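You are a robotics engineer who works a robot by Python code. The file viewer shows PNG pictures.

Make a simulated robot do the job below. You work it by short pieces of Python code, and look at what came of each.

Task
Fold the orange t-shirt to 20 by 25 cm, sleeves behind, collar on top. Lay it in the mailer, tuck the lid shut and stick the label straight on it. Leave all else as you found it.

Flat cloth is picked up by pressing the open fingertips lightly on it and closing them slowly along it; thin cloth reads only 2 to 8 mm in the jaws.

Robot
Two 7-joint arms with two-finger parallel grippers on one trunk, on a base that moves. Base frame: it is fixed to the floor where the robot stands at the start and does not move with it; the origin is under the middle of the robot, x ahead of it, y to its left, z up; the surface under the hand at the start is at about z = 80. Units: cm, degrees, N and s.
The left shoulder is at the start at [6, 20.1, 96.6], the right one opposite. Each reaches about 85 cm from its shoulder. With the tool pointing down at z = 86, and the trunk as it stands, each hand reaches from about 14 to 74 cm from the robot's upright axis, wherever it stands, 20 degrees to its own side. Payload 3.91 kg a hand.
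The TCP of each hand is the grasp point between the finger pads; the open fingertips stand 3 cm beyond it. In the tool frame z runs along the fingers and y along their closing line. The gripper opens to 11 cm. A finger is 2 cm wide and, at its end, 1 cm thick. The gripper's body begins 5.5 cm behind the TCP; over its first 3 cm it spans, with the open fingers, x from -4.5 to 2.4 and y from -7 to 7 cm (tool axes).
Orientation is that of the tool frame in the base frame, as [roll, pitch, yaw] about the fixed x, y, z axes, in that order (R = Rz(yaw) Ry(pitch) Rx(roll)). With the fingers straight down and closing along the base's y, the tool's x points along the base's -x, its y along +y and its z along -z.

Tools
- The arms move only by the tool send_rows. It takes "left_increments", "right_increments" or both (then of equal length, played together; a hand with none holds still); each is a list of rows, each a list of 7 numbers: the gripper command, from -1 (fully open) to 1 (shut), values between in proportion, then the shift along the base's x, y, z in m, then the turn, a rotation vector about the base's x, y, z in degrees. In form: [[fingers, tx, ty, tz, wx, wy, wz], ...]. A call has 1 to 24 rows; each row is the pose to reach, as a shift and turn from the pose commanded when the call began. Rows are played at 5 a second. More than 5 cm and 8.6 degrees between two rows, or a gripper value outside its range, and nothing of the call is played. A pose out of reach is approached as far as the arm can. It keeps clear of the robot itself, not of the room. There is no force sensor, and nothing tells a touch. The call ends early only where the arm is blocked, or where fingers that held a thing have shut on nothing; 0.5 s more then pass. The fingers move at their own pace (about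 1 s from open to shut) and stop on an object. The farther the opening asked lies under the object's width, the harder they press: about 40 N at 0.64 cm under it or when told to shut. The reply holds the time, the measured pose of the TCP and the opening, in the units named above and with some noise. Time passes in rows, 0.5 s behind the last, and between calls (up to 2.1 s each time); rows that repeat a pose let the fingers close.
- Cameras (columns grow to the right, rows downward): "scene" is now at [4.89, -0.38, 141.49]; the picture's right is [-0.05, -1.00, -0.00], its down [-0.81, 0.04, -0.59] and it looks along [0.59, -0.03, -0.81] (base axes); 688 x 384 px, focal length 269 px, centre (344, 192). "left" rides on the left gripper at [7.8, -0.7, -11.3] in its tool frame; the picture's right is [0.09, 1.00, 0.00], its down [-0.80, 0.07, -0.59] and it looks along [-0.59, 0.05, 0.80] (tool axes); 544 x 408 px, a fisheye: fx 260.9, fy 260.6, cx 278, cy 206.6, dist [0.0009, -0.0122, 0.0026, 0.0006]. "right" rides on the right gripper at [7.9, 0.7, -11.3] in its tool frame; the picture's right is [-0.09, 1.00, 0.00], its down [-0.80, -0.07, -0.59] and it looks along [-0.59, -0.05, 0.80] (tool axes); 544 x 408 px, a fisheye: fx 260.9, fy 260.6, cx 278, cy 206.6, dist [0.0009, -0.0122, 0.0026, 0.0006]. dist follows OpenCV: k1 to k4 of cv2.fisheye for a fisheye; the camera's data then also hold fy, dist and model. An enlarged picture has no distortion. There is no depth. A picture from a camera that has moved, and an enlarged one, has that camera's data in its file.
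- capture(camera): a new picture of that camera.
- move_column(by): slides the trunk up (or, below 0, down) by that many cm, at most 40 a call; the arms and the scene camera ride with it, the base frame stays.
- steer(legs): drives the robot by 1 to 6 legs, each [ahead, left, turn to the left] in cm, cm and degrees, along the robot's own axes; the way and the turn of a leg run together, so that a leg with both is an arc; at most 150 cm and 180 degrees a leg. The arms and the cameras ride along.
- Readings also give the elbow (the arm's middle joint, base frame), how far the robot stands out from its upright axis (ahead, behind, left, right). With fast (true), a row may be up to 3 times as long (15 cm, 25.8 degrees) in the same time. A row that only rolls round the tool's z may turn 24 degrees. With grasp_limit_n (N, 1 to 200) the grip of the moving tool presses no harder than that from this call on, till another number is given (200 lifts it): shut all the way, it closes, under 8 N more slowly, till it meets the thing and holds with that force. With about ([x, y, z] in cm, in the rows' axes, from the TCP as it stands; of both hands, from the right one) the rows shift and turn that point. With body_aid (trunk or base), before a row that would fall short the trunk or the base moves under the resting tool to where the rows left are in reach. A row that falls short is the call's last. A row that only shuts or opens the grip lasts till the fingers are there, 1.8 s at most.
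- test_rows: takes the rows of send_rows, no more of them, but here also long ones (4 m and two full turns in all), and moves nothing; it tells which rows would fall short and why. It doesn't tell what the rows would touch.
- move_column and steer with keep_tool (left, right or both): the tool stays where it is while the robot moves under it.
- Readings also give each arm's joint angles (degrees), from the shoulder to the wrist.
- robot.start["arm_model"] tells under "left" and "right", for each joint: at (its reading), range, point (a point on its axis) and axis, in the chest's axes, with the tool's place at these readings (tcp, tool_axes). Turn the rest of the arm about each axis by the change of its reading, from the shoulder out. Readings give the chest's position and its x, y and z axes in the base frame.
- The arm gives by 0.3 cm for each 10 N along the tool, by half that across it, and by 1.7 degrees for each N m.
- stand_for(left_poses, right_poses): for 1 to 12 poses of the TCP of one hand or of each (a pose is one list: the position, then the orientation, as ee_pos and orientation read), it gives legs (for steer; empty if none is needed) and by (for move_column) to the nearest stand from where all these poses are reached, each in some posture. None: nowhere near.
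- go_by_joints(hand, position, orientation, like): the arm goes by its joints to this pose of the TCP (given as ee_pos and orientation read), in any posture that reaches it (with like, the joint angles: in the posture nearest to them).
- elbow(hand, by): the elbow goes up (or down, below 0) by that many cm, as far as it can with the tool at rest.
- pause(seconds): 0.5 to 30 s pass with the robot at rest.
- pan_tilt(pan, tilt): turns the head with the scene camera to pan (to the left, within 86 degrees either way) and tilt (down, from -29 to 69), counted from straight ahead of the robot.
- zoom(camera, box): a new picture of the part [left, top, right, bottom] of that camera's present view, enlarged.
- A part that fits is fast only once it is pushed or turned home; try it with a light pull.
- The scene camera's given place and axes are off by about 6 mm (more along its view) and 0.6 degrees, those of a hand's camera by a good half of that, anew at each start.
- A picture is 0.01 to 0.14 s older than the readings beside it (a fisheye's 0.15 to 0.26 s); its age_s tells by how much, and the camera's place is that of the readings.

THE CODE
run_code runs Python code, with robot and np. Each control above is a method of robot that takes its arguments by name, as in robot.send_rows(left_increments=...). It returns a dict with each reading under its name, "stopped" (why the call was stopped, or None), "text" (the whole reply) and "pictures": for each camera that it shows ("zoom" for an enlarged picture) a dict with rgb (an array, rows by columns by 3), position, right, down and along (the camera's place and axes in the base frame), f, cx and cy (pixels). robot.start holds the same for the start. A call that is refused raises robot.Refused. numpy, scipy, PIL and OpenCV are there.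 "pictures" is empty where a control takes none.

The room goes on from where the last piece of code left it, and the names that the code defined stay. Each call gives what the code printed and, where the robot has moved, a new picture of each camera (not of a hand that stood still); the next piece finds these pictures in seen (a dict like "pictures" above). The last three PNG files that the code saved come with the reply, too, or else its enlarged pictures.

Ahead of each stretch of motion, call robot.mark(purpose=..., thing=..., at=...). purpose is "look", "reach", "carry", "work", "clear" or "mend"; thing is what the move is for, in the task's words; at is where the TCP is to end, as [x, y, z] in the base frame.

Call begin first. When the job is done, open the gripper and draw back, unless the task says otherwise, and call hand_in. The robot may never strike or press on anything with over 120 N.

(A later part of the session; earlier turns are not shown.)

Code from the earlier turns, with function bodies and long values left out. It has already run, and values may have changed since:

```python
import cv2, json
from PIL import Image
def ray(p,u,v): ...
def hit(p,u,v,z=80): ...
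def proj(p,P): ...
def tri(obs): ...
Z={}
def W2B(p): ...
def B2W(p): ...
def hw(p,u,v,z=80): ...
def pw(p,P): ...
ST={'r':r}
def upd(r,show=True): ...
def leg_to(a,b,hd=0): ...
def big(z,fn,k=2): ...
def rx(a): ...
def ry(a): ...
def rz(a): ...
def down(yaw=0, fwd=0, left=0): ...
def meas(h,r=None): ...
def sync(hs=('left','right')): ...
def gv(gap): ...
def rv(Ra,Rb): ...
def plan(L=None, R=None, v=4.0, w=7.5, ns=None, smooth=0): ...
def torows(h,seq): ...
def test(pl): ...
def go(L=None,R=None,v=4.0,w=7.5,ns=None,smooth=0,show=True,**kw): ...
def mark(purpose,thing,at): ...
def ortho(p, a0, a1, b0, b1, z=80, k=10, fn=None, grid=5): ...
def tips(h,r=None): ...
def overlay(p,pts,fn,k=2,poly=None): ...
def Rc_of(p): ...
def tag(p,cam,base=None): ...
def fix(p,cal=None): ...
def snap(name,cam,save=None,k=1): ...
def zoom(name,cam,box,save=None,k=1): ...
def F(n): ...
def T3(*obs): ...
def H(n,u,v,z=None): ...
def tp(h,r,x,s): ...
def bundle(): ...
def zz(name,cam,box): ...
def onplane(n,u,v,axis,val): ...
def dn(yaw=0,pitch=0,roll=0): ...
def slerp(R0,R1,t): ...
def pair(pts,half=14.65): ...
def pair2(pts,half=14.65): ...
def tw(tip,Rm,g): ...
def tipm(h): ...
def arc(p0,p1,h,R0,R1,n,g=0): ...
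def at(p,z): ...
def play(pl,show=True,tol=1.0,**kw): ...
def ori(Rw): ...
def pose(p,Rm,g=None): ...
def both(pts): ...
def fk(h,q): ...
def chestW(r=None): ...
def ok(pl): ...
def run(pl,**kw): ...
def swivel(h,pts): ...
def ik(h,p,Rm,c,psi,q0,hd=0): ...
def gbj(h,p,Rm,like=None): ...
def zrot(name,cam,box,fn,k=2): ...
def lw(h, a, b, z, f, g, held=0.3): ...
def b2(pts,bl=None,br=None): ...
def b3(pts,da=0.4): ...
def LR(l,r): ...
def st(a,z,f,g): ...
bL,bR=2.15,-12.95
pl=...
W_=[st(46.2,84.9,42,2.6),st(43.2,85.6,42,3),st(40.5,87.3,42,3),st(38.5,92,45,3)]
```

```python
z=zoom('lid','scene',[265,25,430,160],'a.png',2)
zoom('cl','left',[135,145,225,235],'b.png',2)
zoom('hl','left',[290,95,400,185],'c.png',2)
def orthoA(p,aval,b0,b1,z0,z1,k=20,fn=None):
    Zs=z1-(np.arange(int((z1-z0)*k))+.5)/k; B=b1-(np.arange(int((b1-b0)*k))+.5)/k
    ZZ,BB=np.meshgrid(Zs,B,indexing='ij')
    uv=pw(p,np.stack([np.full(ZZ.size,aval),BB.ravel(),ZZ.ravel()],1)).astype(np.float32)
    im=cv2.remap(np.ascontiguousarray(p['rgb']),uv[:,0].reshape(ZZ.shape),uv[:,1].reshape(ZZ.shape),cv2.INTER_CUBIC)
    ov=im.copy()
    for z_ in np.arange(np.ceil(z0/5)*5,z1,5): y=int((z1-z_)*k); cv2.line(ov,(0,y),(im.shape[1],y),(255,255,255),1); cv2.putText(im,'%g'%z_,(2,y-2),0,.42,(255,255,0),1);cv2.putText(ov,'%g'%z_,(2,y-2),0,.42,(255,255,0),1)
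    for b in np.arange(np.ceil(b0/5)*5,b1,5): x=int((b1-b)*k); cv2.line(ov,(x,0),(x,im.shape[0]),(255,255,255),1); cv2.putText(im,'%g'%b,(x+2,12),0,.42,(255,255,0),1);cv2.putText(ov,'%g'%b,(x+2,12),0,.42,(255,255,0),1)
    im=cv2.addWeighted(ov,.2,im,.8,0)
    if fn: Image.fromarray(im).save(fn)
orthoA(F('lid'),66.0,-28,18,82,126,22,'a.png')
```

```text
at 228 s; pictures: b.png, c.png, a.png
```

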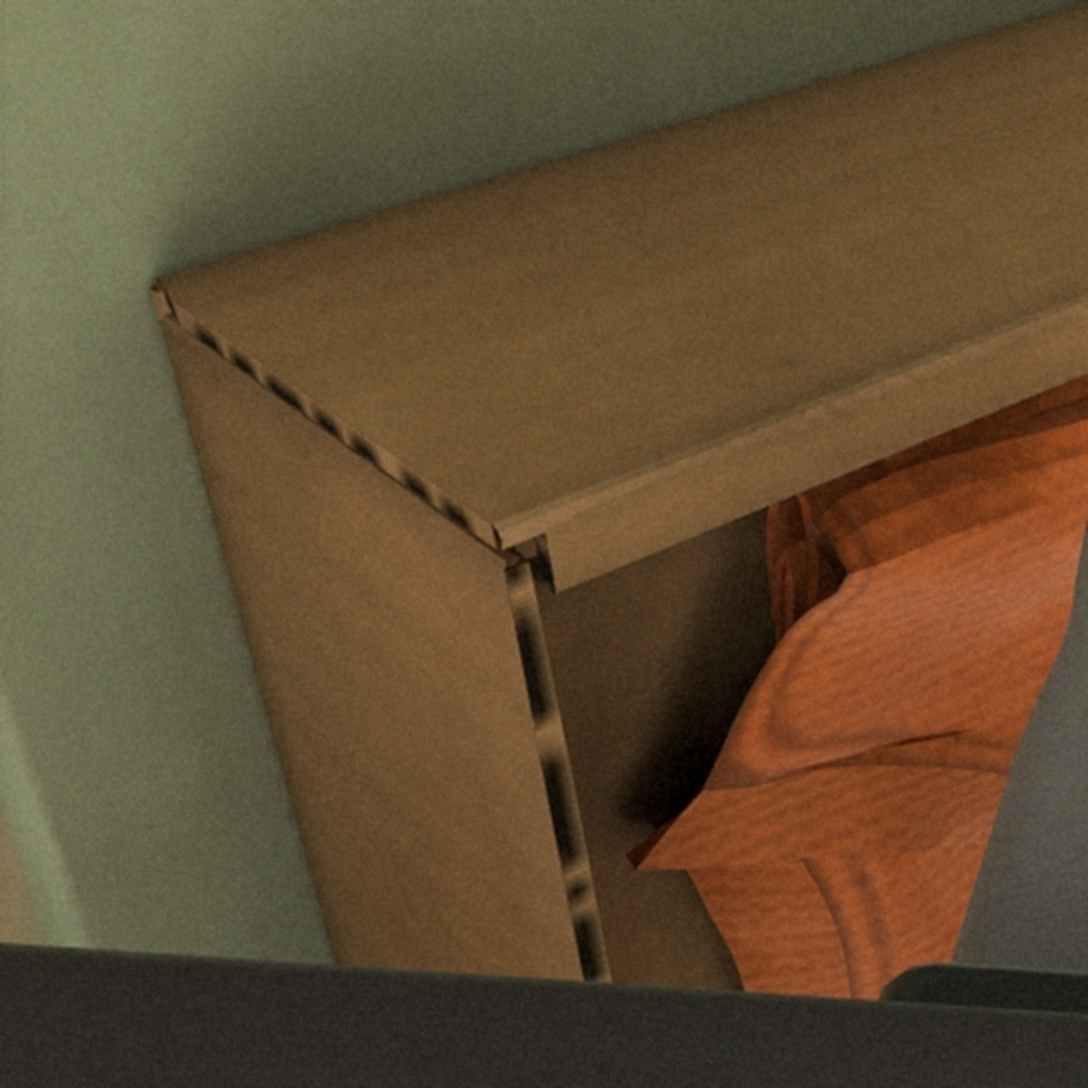

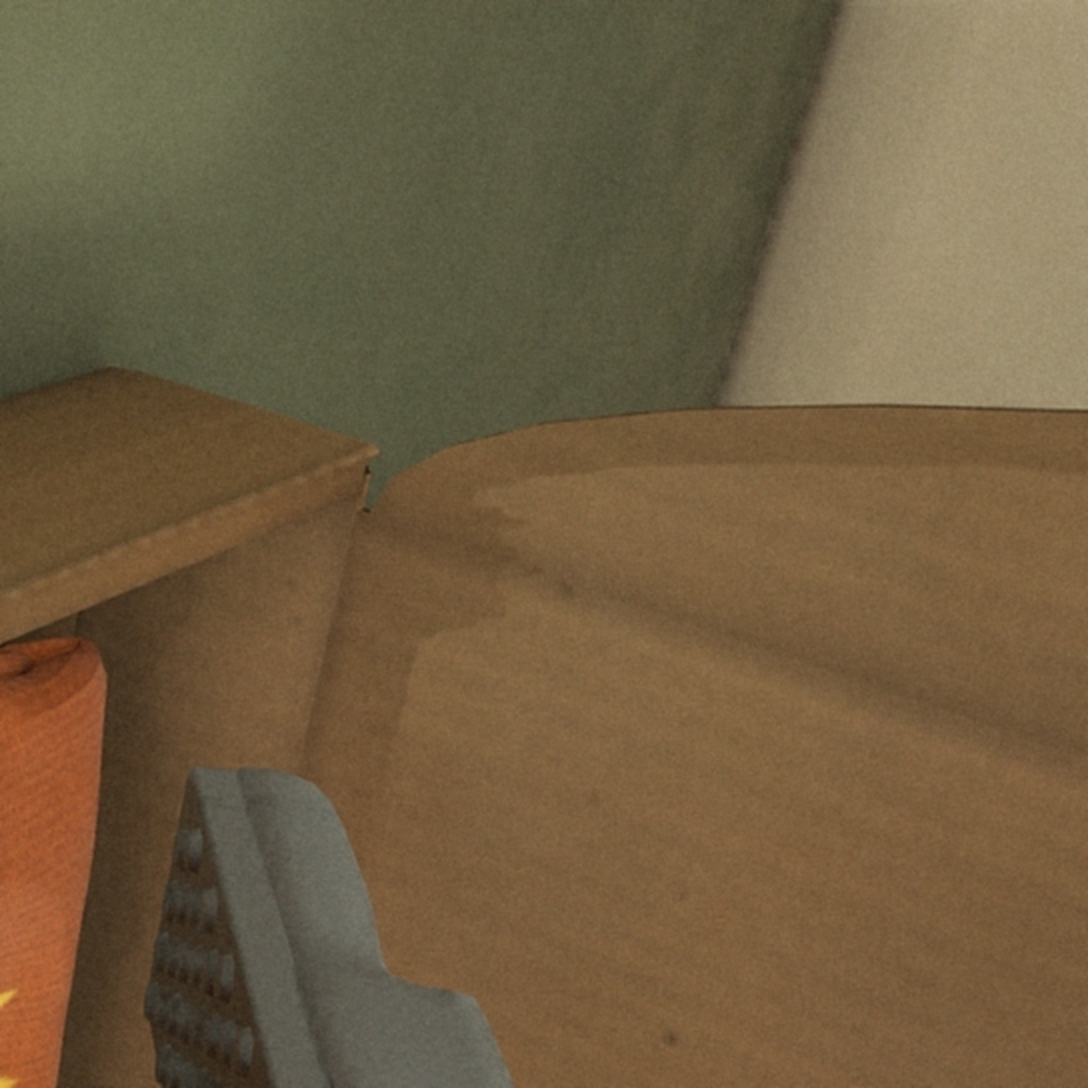

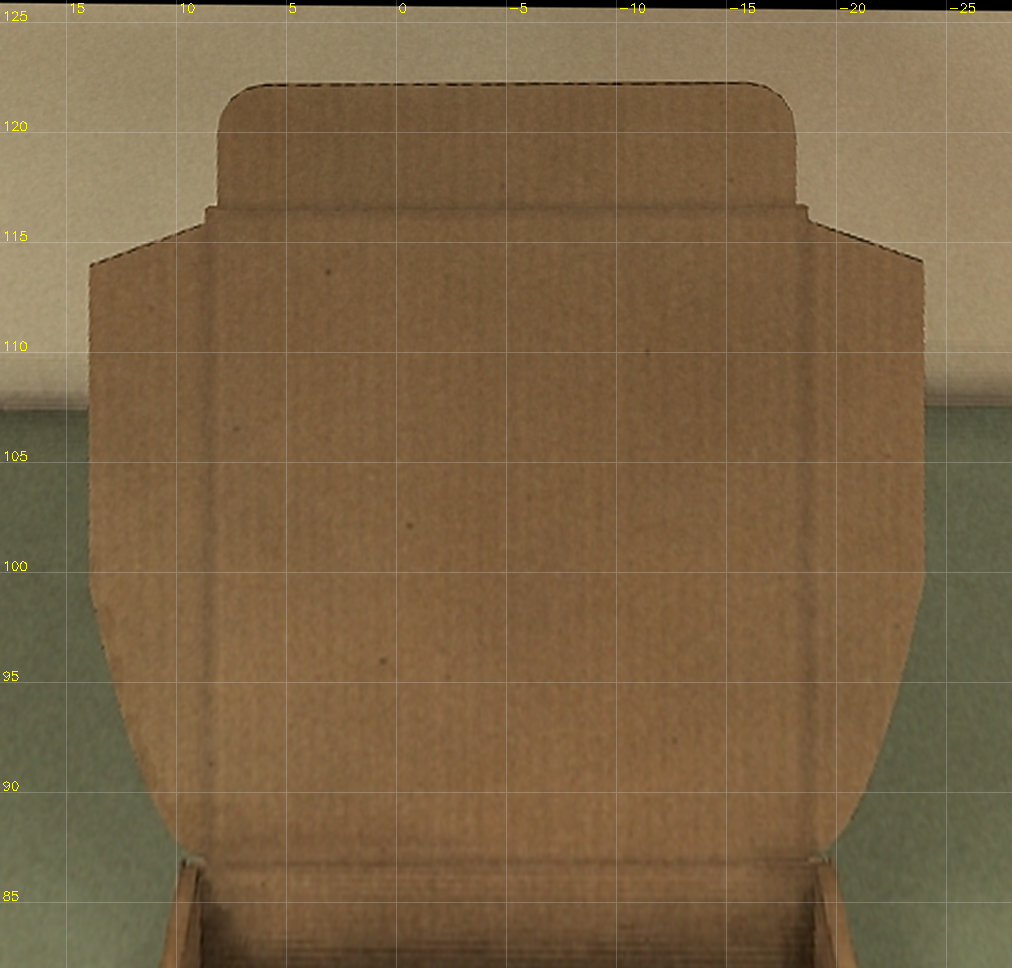

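```python
HH=np.array([66.15,-5.15,86.8]); HWID=13.65
def lidax(th):
    t=np.radians(th); return np.array([-np.sin(t),0,np.cos(t)]),np.array([-np.cos(t),0,-np.sin(t)])
def wing(h,phi,th=0,g=0.65,back=0,tau=25,r=26.0,w=3.0,roll=None):
    er,n=lidax(th); eb=np.array([0,1. if h=='left' else -1.,0]); p=np.radians(phi); t=np.radians(tau)
    ew=np.cos(p)*eb+np.sin(p)*n
    tip=HH+HWID*eb+r*er+w*ew
    if roll is not None: p=np.radians(roll); ew=np.cos(p)*eb+np.sin(p)*n
    z=-np.cos(t)*er-np.sin(t)*ew; x=np.cos(t)*ew-np.sin(t)*er
    return tw(tip-back*z,np.stack([x,np.cross(z,x),z],1),g)
qp=[-10,40,-10,70,-10,80,-60]
for ab in(5,):
    for ph,th,bk in((0,0,5),(0,0,0),(60,0,0),(118,0,0),(95,30,0),(95,60,0)):
        p,Rm,_=wing('left',ph,th,back=bk); q,e,el=ik('left',p,Rm,np.array([ab,-5.2,114.]),15,qp);print(ab,ph,th,np.round(q),round(e,2),np.round(el))
c,_=chestW()
PRE={}
for h in('left','right'):
    p,Rm,_=wing(h,0,0,back=6); p=p-[15.5,0,0]; q,e,el=ik(h,p,Rm,c,15,qp); PRE[h]=(p,Rm,q); print(h,p,np.round(q),e)
    qa=np.array(ST['r'][h+'_joint angles'])
    print([np.round(c+fk(h,qa+(q-qa)*t)[0]).tolist() for t in np.linspace(0,1,5)])
```

```text
5 0 0 [ -4.  46.  -9.  40.  11.  95. -92.] 0.0 [ 35.  22. 137.]
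5 0 0 [ -4.  46.  -8.  49.  11.  86. -92.] 0.0 [ 35.  21. 137.]
5 60 0 [-18.  28. -14.  84.  -4.  49. -25.] 0.0 [ 26.  21. 144.]
5 118 0 [-28.  35.  -9.  80. -38.  60.  64.] 0.0 [ 28.  16. 143.]
5 95 30 [-38.  17. -14. 139.  56. -38. -42.] 0.0 [ 18.  20. 147.]
5 95 60 [ -43.   88.   -9.  147.   53. -115.   32.] 1.88 [ 35.  -6. 123.]
left [ 50.65  15.3  120.96] [ -3.  46.  -9.  38.  11.  96. -91.] 4.982007051094935e-14
[[36.0, 16.0, 100.0], [45.0, 13.0, 101.0], [52.0, 13.0, 105.0], [53.0, 14.0, 112.0], [51.0, 15.0, 121.0]]
right [ 50.65 -25.6  120.96] [ -3.  46.  -9.  38.  11.  97. -92.] 1.1992590534639655e-13
[[36.0, -27.0, 100.0], [45.0, -26.0, 101.0], [51.0, -25.0, 105.0], [53.0, -25.0, 112.0], [51.0, -26.0, 121.0]]
at 228 s; pictures: none, as the robot has not moved
```

```python
import inspect
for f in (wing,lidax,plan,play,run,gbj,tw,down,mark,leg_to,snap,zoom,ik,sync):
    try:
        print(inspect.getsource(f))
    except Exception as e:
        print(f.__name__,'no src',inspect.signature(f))
print(PRE)
r=robot.capture(camera='scene')
from PIL import Image
Image.fromarray(r['pictures']['scene']['rgb']).resize((1376,768),Image.LANCZOS).save('s.png')
```

```text
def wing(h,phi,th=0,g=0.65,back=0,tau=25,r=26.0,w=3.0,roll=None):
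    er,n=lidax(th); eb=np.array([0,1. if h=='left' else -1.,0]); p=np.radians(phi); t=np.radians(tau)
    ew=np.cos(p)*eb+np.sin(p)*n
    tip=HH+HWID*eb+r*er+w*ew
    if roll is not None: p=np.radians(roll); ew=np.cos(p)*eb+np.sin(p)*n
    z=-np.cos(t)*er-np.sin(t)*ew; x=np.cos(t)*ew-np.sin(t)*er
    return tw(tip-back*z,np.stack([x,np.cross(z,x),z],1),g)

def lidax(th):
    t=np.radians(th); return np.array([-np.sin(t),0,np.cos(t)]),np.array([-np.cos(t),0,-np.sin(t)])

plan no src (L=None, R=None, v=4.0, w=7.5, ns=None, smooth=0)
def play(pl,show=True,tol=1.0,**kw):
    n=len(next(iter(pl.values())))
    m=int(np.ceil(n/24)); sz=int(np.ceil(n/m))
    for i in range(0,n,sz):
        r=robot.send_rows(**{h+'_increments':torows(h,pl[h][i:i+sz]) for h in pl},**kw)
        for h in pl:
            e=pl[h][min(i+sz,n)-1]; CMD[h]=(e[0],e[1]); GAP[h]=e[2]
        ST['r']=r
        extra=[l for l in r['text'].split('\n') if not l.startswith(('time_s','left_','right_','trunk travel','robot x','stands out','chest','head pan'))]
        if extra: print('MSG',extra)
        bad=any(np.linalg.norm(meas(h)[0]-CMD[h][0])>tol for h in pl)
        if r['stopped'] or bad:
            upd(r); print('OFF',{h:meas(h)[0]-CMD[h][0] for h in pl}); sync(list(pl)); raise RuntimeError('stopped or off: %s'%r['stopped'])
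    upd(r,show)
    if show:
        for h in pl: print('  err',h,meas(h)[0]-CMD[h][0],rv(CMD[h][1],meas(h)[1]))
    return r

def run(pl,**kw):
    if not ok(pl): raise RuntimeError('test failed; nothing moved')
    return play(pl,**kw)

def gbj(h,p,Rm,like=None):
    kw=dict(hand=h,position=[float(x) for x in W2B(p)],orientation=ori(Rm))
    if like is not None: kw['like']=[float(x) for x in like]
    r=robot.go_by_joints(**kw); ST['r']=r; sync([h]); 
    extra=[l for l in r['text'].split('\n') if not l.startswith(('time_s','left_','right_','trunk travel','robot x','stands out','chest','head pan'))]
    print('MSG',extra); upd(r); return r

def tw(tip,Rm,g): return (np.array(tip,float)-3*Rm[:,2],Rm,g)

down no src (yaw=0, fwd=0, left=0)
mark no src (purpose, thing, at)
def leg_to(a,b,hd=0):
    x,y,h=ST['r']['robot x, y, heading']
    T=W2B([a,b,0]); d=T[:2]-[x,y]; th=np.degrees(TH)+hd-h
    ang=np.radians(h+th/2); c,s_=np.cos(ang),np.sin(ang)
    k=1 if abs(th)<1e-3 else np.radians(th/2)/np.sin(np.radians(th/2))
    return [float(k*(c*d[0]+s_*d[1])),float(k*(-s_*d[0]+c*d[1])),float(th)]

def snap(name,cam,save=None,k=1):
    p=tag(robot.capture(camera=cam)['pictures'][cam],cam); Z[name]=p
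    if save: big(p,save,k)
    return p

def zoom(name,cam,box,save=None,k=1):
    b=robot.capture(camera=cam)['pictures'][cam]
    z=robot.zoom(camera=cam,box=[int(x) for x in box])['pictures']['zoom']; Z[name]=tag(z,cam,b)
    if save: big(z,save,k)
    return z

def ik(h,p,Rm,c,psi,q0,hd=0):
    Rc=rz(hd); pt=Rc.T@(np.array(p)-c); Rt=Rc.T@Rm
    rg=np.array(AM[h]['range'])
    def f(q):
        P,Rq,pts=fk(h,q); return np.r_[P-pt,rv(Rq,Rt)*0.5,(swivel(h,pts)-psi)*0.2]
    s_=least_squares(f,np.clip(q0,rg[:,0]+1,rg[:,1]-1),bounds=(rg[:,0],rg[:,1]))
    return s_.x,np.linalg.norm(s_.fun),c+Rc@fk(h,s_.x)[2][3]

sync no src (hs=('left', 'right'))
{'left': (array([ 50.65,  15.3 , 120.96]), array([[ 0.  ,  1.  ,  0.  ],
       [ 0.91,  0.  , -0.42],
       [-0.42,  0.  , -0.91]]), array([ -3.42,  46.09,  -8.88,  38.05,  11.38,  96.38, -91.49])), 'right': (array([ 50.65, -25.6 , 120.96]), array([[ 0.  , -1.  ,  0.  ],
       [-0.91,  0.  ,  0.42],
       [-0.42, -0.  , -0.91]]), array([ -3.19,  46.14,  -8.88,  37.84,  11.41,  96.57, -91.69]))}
at 228 s; pictures: s.png
```

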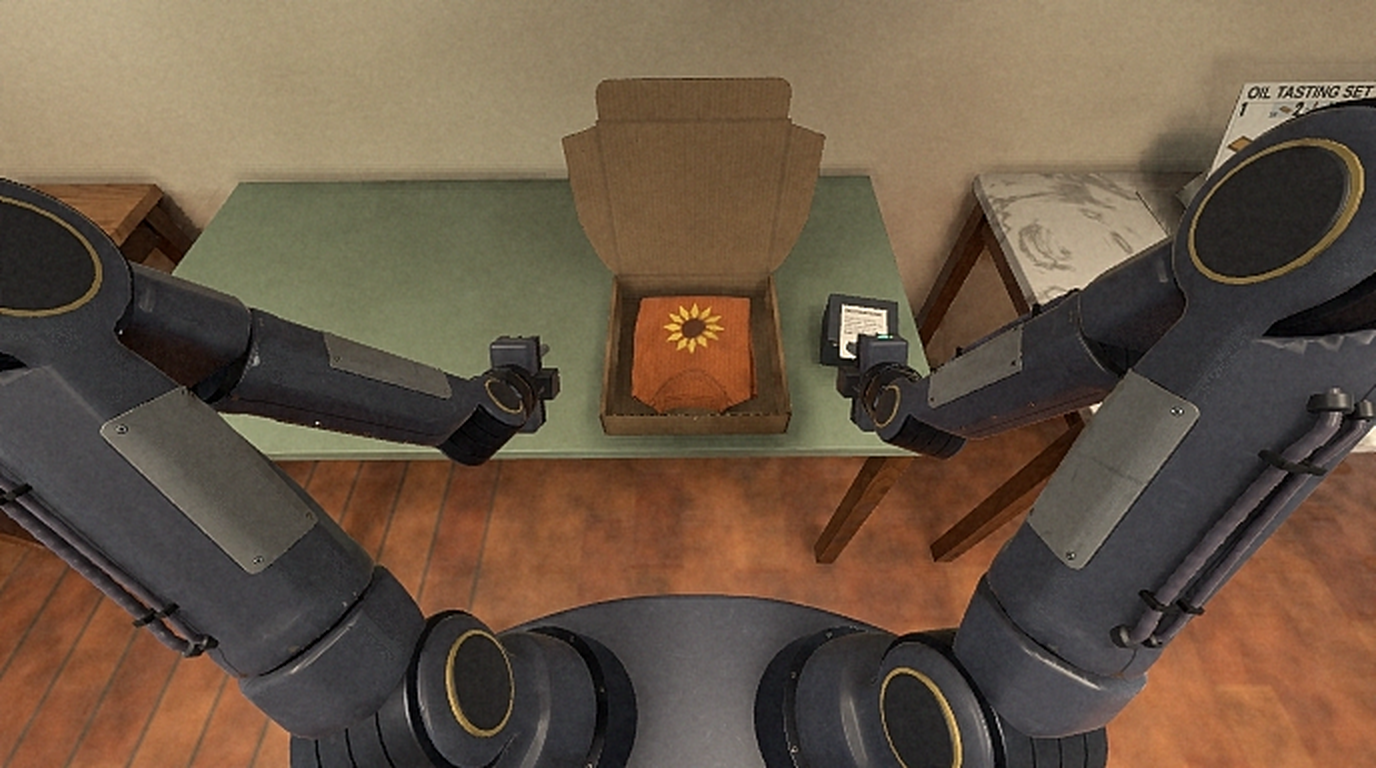

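```python
for h in ('left','right'):
    mark('reach','lid of the mailer (side wing)',wing(h,0)[0])
    gbj(h,PRE[h][0],PRE[h][1],like=PRE[h][2])
    print(h,ST['r'][h+'_joints'] if h+'_joints' in ST['r'] else [k for k in ST['r'] if h in k])
print(ST['r']['text'])
```

```text
MSG []
t 231.1 stopped None
  left W [ 50.66  15.31 121.03] ori [-179.8, 24.9, 94.6] gap 3.04 q [-2.9, 45.5, -6.8, 38.5, 9.7, 96.4, -90.7] elb [ 19.35  22.08 136.8 ]
  right W [ 35.74 -27.04  99.96] ori [-130.1, 0.0, -85.5] gap 2.9 q [-8.0, 28.9, -14.6, 135.9, 7.8, -35.9, -109.5] elb [ 11.59 -33.19 142.7 ]
  base W [-10.47  -5.2 ] hd -0.1 chest z 114.1
left ['left_ee_pos', 'left_orientation', 'left_finger_gap', 'left_joint angles', 'left_elbow', 'trunk travel left (down, up)']
MSG []
t 235.1 stopped None
  left W [ 50.7   15.29 120.99] ori [-179.8, 24.9, 94.6] gap 3.04 q [-3.0, 45.3, -6.8, 38.7, 9.8, 96.2, -90.7] elb [ 19.35  22.08 136.9 ]
  right W [ 50.7  -25.62 120.98] ori [179.8, 24.9, -85.8] gap 2.9 q [-3.3, 45.3, -8.5, 38.6, 10.9, 96.5, -91.4] elb [ 19.4  -32.08 136.9 ]
  base W [-10.47  -5.2 ] hd -0.1 chest z 114.1
right ['right_ee_pos', 'right_orientation', 'right_finger_gap', 'right_joint angles', 'right_elbow']
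time_s: 235.1
left_ee_pos: [49.38, 19.13, 120.99]
left_orientation: [-179.8, 24.9, 94.6]
left_finger_gap: 3.04
left_joint angles: [-3.0, 45.3, -6.8, 38.7, 9.8, 96.2, -90.7]
left_elbow: [17.6, 23.5, 136.9]
right_ee_pos: [52.52, -21.65, 120.98]
right_orientation: [179.8, 24.9, -85.8]
right_finger_gap: 2.9
right_joint angles: [-3.3, 45.3, -8.5, 38.6, 10.9, 96.5, -91.4]
right_elbow: [21.8, -30.5, 136.9]
trunk travel left (down, up): [-58.5, 0.5]
robot x, y, heading: [-10.04, -5.99, 4.3]
stands out: [67.0, 29.0, 35.0, 35.0]
chest position: [-9.9, -5.84, 114.1]
chest axes: [[0.997, 0.0777, -0.0028], [-0.0777, 0.997, 0.0], [0.0028, 0.0002, 1.0]]
head pan, tilt: [0.0, 56.0]
at 235 s; pictures: scene, right, left
```

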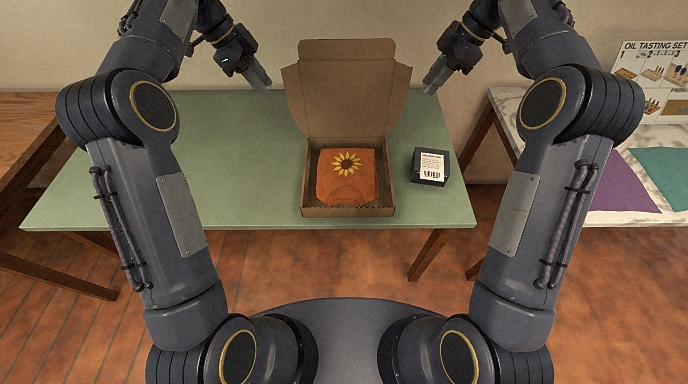

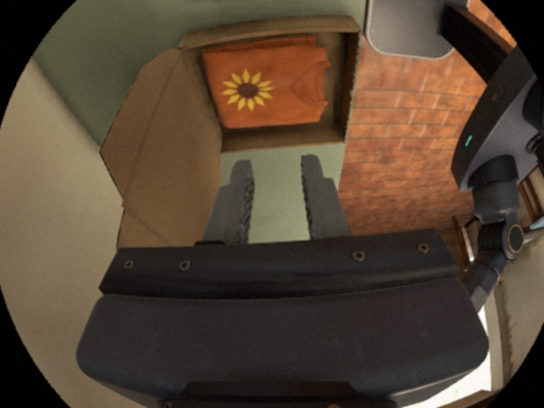

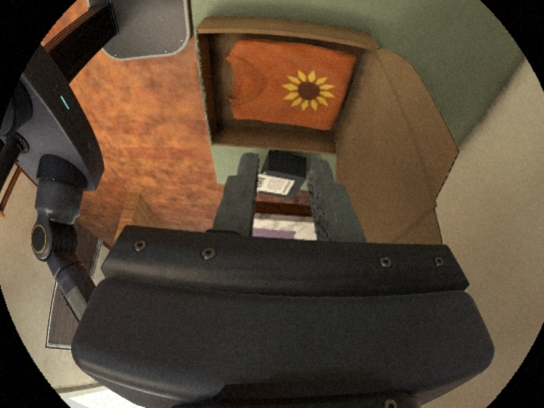

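```python
zoom('pr1','scene',[390,130,480,200],'pr1.png',1)
mark('reach','lid of the mailer (side wings)',wing('left',0,back=6)[0])
upd(robot.steer(legs=[leg_to(5.0,-5.15,0)])); sync()
snap('wl0','left','wl0.png',2); snap('wr0','right','wr0.png',2)
```

```text
t 236.9 stopped None
  left W [ 66.25  15.56 120.91] ori [-179.7, 24.9, 94.8] gap 3.04 q [-2.9, 45.4, -6.8, 38.6, 9.8, 96.3, -90.7] elb [ 34.81  22.29 136.8 ]
  right W [ 66.29 -25.3  120.84] ori [179.7, 24.9, -85.6] gap 2.9 q [-3.3, 45.3, -8.5, 38.9, 10.9, 96.3, -91.4] elb [ 34.86 -31.87 136.9 ]
  base W [ 4.83 -5.28] hd 0.1 chest z 114.1
at 237 s; pictures: scene, right, left, pr1.png, wl0.png, wr0.png
```

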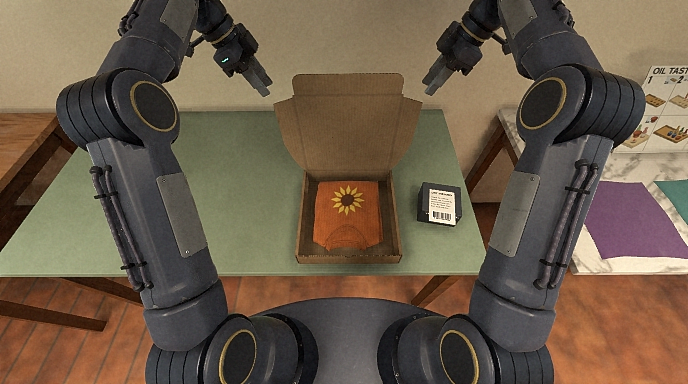

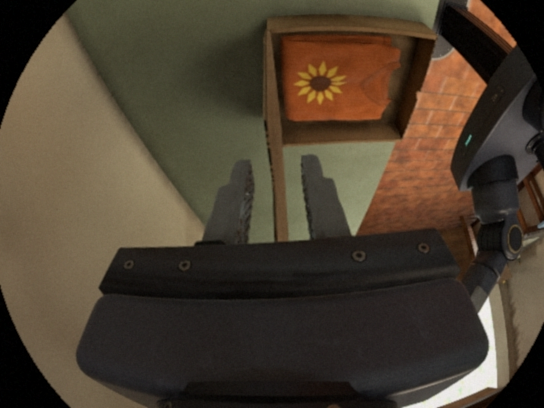

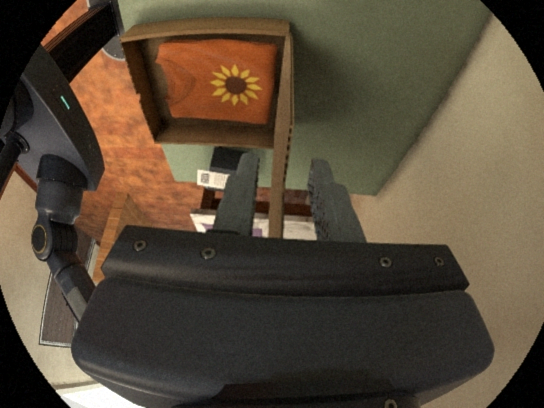

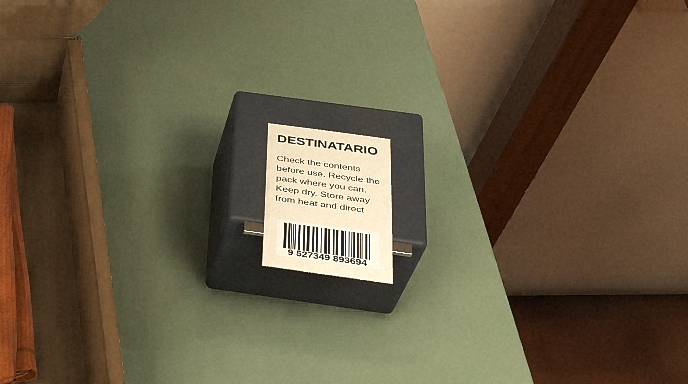

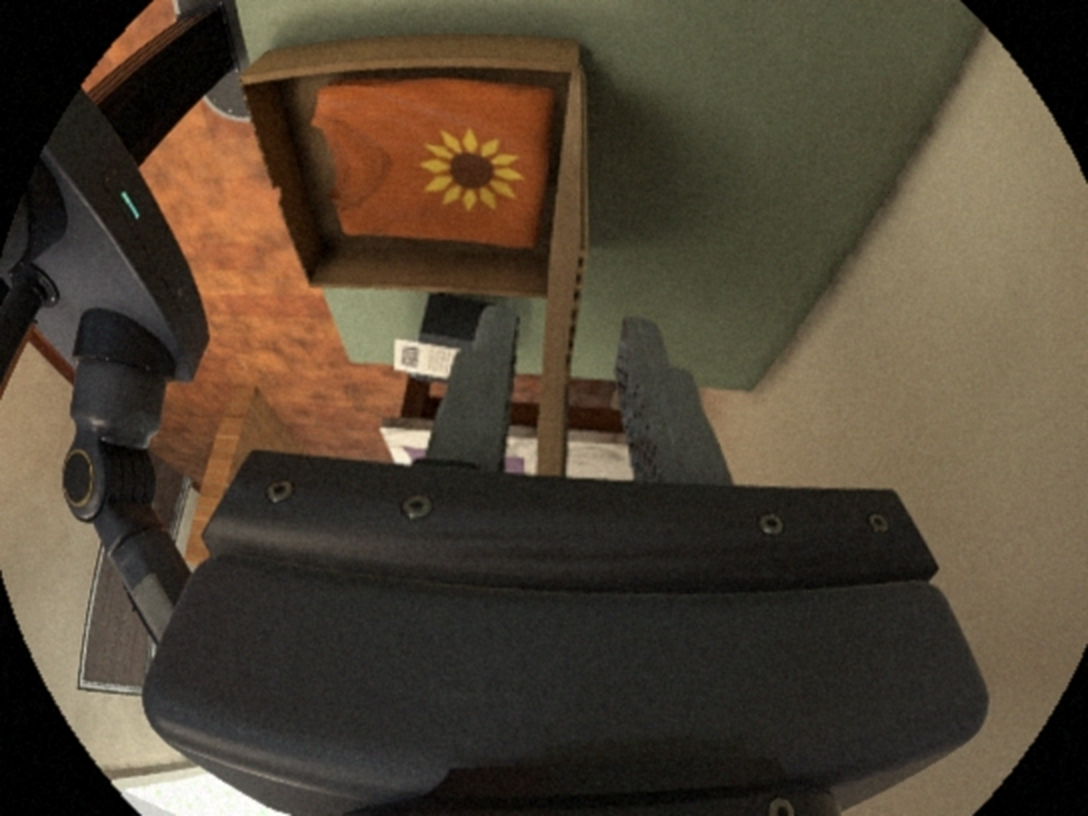

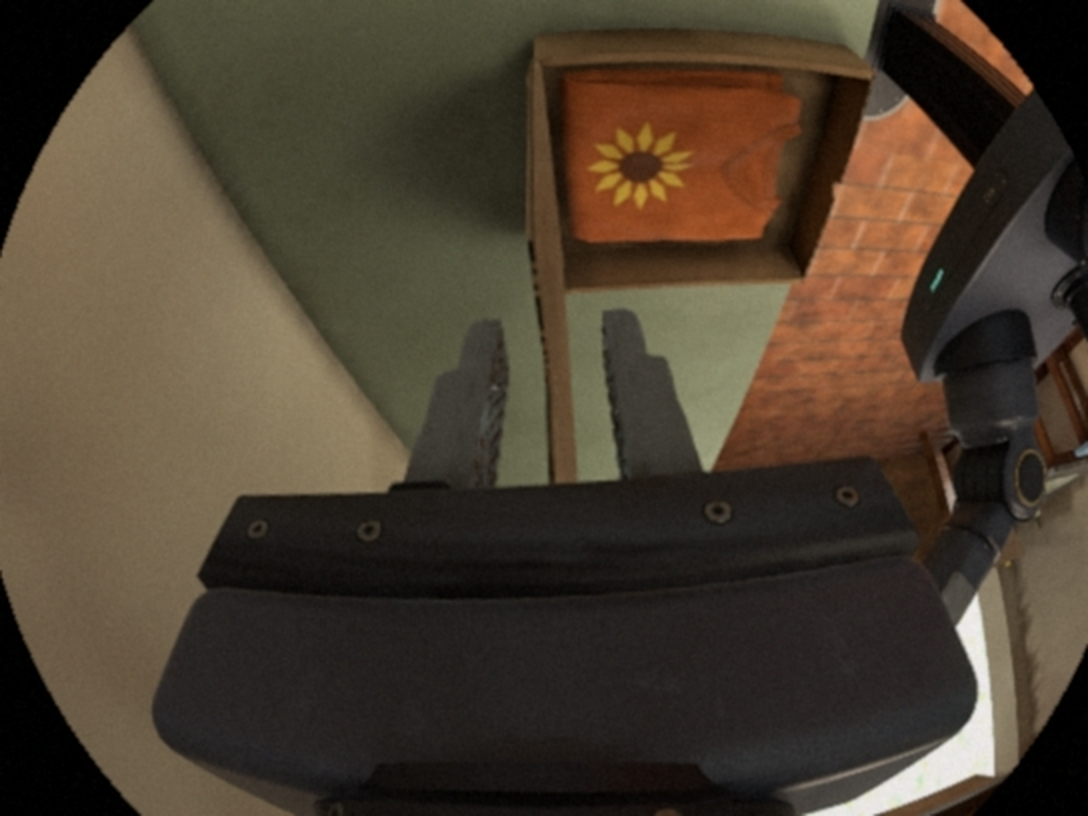

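```python
import cv2
zoom('pr2','scene',[395,170,485,240],'pr2.png',1)
def overlay(name,pts,fn,box=None,k=4):
    p=F(name); im=p['rgb'].copy()
    if box is None: box=[0,0,im.shape[1],im.shape[0]]
    im=cv2.resize(im[box[1]:box[3],box[0]:box[2]],None,fx=k,fy=k,interpolation=cv2.INTER_CUBIC)
    for P in pts:
        u,v=proj(p,W2B(P))[:2]
        cv2.circle(im,(int((u+0.5-box[0])*k),int((v+0.5-box[1])*k)),2,(0,255,255),-1)
    Image.fromarray(im).save(fn)
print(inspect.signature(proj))
def wingpts(h,phi,th=0):
    er,n=lidax(th); eb=np.array([0,1. if h=='left' else -1.,0]); p=np.radians(phi); ew=np.cos(p)*eb+np.sin(p)*n
    return [HH+HWID*eb+r*er+w*ew for r,w in [(12.7,5.4),(20,5.4),(27.2,5.4),(28.2,2.7),(29.2,0),(20,0),(10,0),(0,0)]]
overlay('wl0',wingpts('left',0),'a.png',[200,0,360,260])
overlay('wr0',wingpts('right',0),'b.png',[200,0,360,260])
Image.fromarray(np.hstack([np.array(Image.open('a.png')),np.array(Image.open('b.png'))])).save('ab.png')
```

```text
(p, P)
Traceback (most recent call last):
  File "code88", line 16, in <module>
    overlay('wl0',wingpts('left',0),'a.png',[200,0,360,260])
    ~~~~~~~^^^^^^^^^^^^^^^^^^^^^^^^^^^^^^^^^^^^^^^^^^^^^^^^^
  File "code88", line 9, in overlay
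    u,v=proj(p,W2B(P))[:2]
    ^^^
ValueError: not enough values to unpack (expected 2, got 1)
at 237 s; pictures: pr2.png
```

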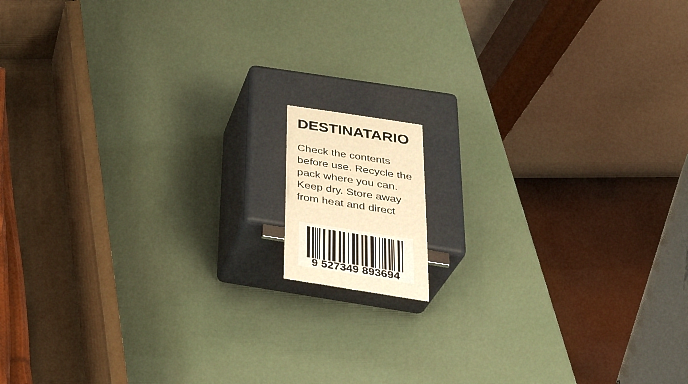

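```python
def overlay(name,pts,fn=None,box=None,k=4):
    p=F(name); im=p['rgb'].copy()
    if box is None: box=[0,0,im.shape[1],im.shape[0]]
    im=cv2.resize(im[box[1]:box[3],box[0]:box[2]],None,fx=k,fy=k,interpolation=cv2.INTER_CUBIC)
    for P in pts:
        u,v=np.ravel(proj(p,W2B(P)))[:2]
        cv2.circle(im,(int((u+0.5-box[0])*k),int((v+0.5-box[1])*k)),2,(0,255,255),-1)
    if fn: Image.fromarray(im).save(fn)
    return im
a_=overlay('wl0',wingpts('left',0),None,[200,0,360,260])
b_=overlay('wr0',wingpts('right',0),None,[200,0,360,260])
Image.fromarray(np.hstack([a_,b_])).save('ab.png')
lab1=[(268,123),(392,135),(392.5,284),(262,266)]
lab2=[(287,105),(423,112),(429,301),(283.5,279)]
for p1,p2 in zip(lab1,lab2): print(T3(('pr1',)+p1,('pr2',)+p2))
```

```text
(array([ 57.97, -31.22,  87.19]), array([0.01, 0.01]))
(array([ 59.15, -40.18,  84.66]), array([0.02, 0.02]))
(array([ 45.42, -36.7 ,  86.94]), array([0., 0.]))
(array([ 46.67, -29.11,  87.1 ]), array([0.01, 0.01]))
at 237 s; pictures: ab.png
```

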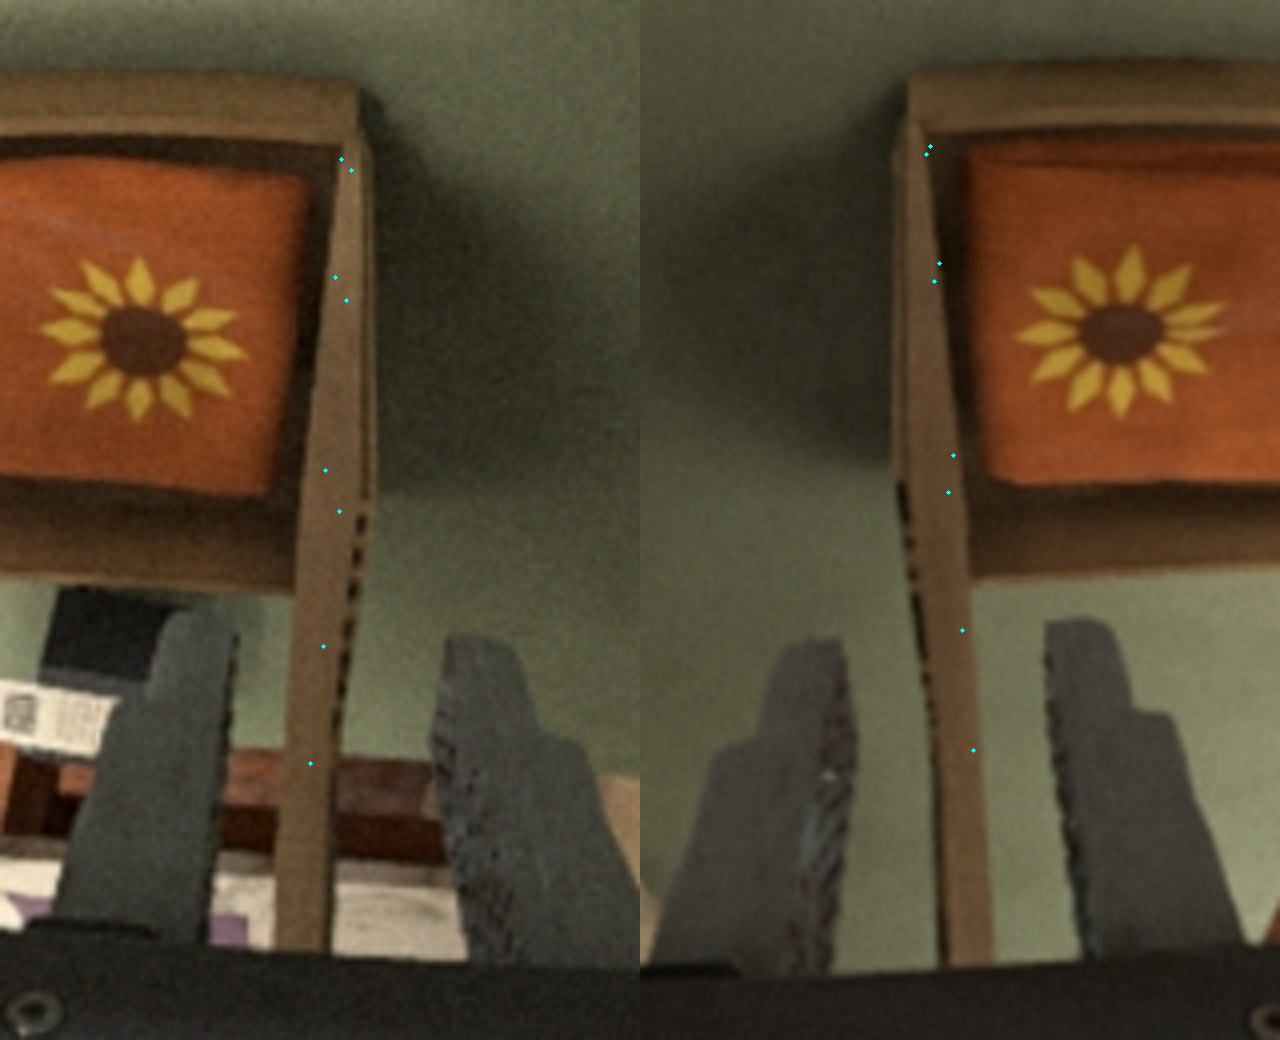

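```python
zoom('ld1','scene',[260,60,440,160],'ld1.png',2)
def cp(x,y,x0=200,k=4): return (x/k+x0-0.5,y/k-0.5)
for (x,y) in [(362,515),(350,640),(337,850),(332,945)]:
    print('L',onplane('wl0',*cp(x,y),1,13.9))
print(H('wl0',*cp(362,512),114.0), H('wr0',*cp(902-640,485),114.0))
print(H('wl0',*cp(360,92),80.0), H('wr0',*cp(908-640,76),80.0))
print(H('wl0',*cp(360,130),86.7), H('wr0',*cp(905-640,120),86.7))
print(B2W(F('wl0')['position']),B2W(F('wr0')['position']))
```

```text
L [ 66.55  13.9  114.03]
L [ 66.4   13.9  116.99]
L [ 66.3   13.9  120.84]
L [ 66.27  13.9  122.3 ]
[ 66.55  13.94 114.  ] [ 66.94 -24.48 114.  ]
[66.77  9.17 80.  ] [ 66.91 -19.65  80.  ]
[66.73  9.94 86.7 ] [ 67.06 -20.1   86.7 ]
[ 65.15  27.   127.73] [ 65.7  -36.94 127.64]
at 237 s; pictures: ld1.png
```

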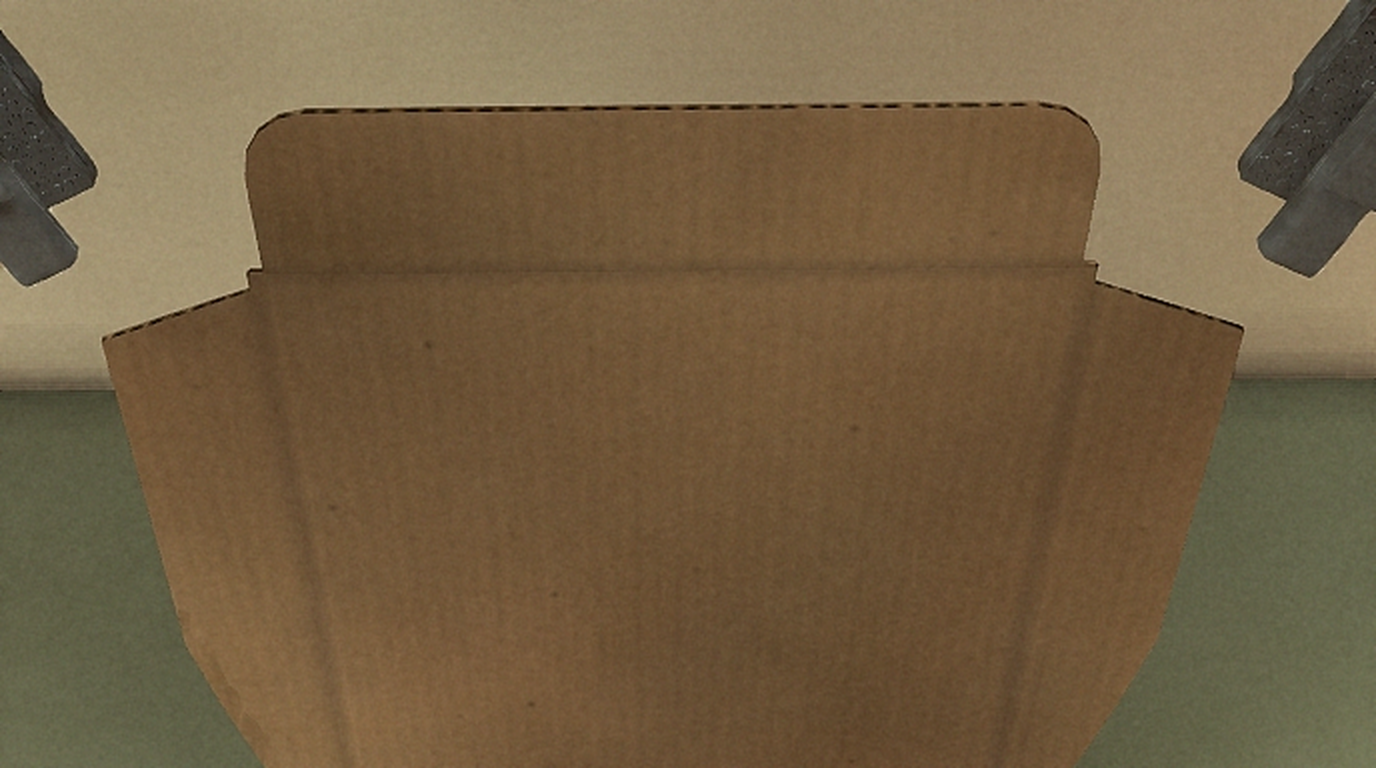

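```python
print(T3(('ld1',104/2,339/2),('wl0',)+cp(362,512)))
print(T3(('ld1',1243/2,327/2),('wr0',)+cp(902-640,485)))
zoom('bx1','scene',[270,150,470,290],'bx1.png',2)
print(Z['bx1']['rgb'].shape)
ortho(F('bx1'),28,72,-45,16,86.7,16,'o1.png')
```

```text
(array([ 66.48,  13.88, 113.77]), array([0.14, 0.14]))
(array([ 66.94, -24.17, 113.59]), array([0.06, 0.06]))
(384, 688, 3)
at 237 s; pictures: bx1.png, o1.png
```

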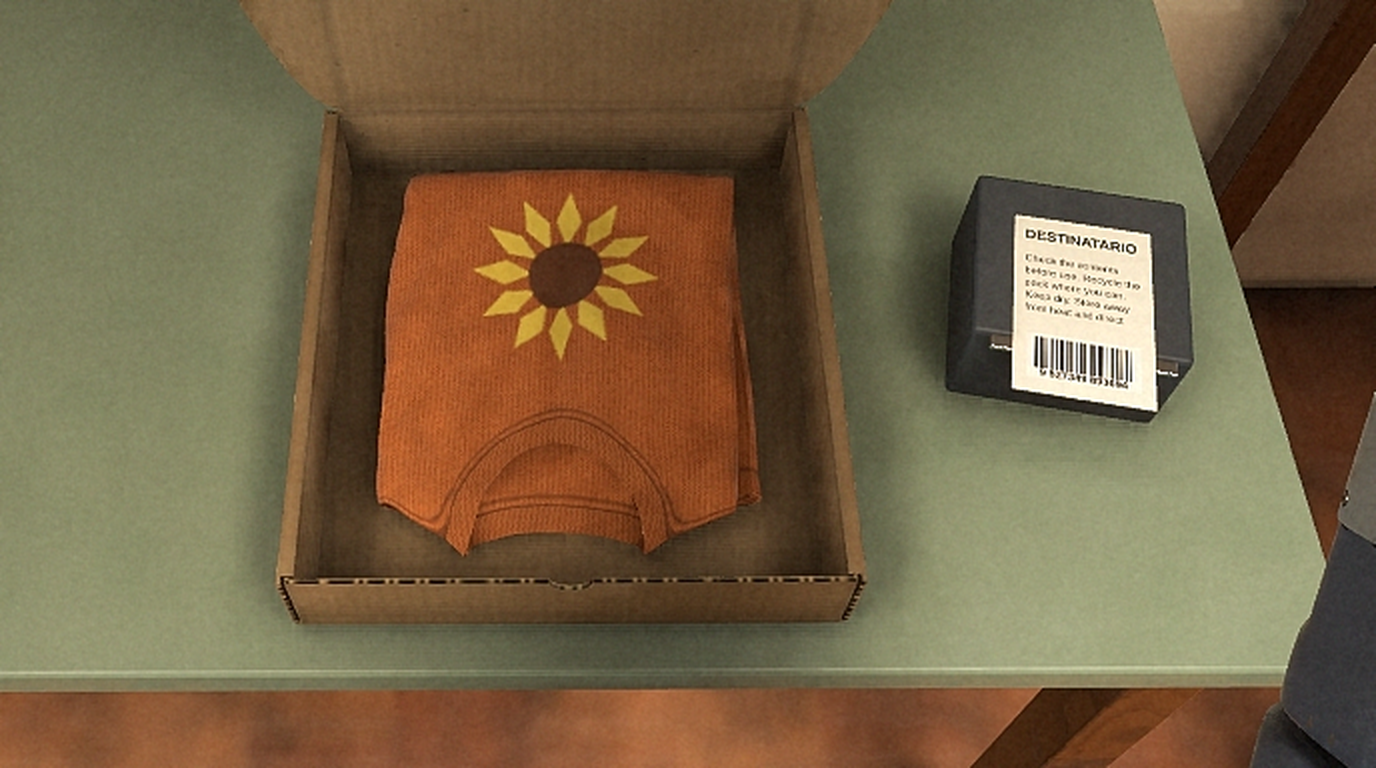

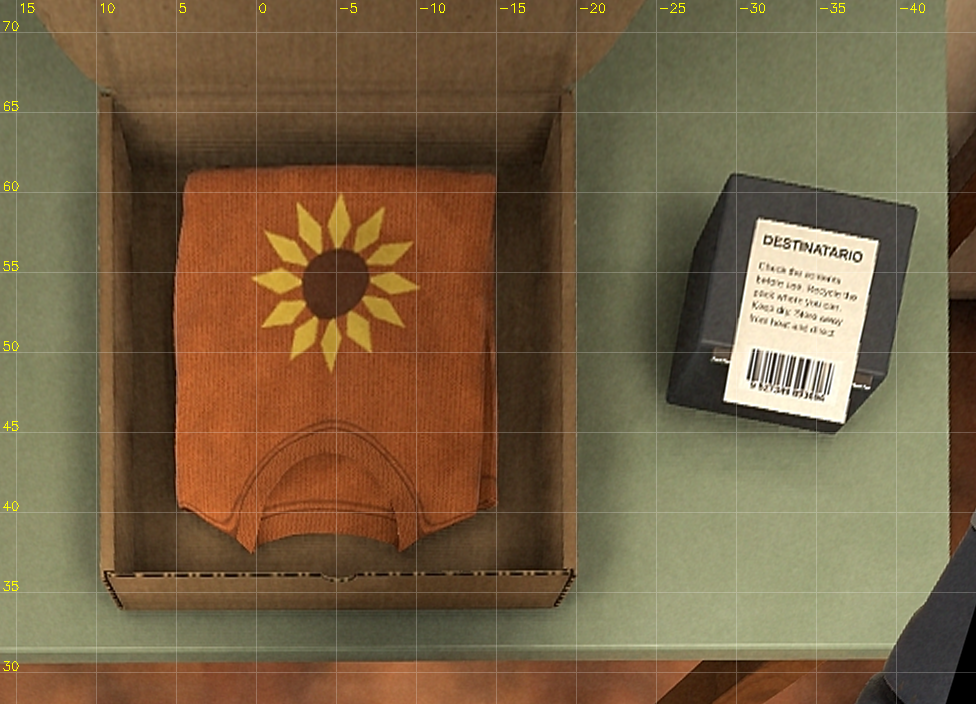

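```python
DA={'left':np.array([0.3,0,0]),'right':np.array([0.6,0,0])}
def wing2(h,phi,**kw):
    p,Rm,g=wing(h,phi,**kw); return (p+DA[h],Rm,g)
mark('reach','lid of the mailer (side wings)',wing2('left',0)[0])
pl={h:[wing2(h,0,back=b,g=g) for b,g in [(4.5,2.6),(2.5,2.0),(1.0,1.4),(0,0.62),(0,0.62)]] for h in ('left','right')}
run(pl)
mark('work','lid of the mailer (fold the side wings in)',wing2('left',60)[0])
pl={h:[wing2(h,f,g=0.62) for f in (3,9,16,23.5,31,38.5,46,53.5,60)] for h in ('left','right')}
run(pl)
zoom('ld2','scene',[220,30,480,280],'ld2.png',2)
```

```text
TEST n 5 : every row is in reach
MSG ["left joints allow a turn about the tool's z of: [90.0, -280.0]", "right joints allow a turn about the tool's z of: [280.0, -90.0]"]
t 238.2 stopped None
  left W [ 66.35  12.73 115.58] ori [-180.0, 24.9, 94.4] gap 0.7 q [-4.1, 45.7, -6.3, 49.1, 9.4, 85.4, -91.4] elb [ 34.87  21.79 136.9 ]
  right W [ 66.61 -23.02 115.59] ori [179.9, 24.9, -85.5] gap 0.62 q [-3.9, 46.0, -8.0, 48.3, 10.6, 86.1, -92.3] elb [ 35.19 -31.49 136.8 ]
  base W [ 4.84 -5.27] hd 0.1 chest z 114.1
  err left [-0.1  -0.04  0.06] [0.1 0.  0. ]
  err right [-0.14  0.05  0.07] [-0.1   0.09  0.14]
TEST n 9 : every row is in reach
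MSG ["left joints allow a turn about the tool's z of: [160.0, -240.0]", "right joints allow a turn about the tool's z of: [240.0, -160.0]"]
t 240.6 stopped None
  left W [ 62.7   10.83 115.53] ori [179.8, 25.0, 154.4] gap 0.66 q [-25.7, 29.0, -24.0, 83.8, 3.3, 48.3, -29.2] elb [ 25.52  18.8  144.3 ]
  right W [ 63.   -21.2  115.53] ori [-179.6, 24.8, -145.8] gap 0.62 q [-25.8, 29.2, -25.7, 83.2, 4.4, 48.9, -30.4] elb [ 25.8  -28.36 144.3 ]
  base W [ 4.84 -5.27] hd 0.1 chest z 114.1
  err left [-0.06  0.2   0.01] [ 0.16 -0.09  0.08]
  err right [-0.05 -0.26  0.01] [-0.41 -0.01 -0.37]
at 241 s; pictures: scene, right, left, ld2.png
```

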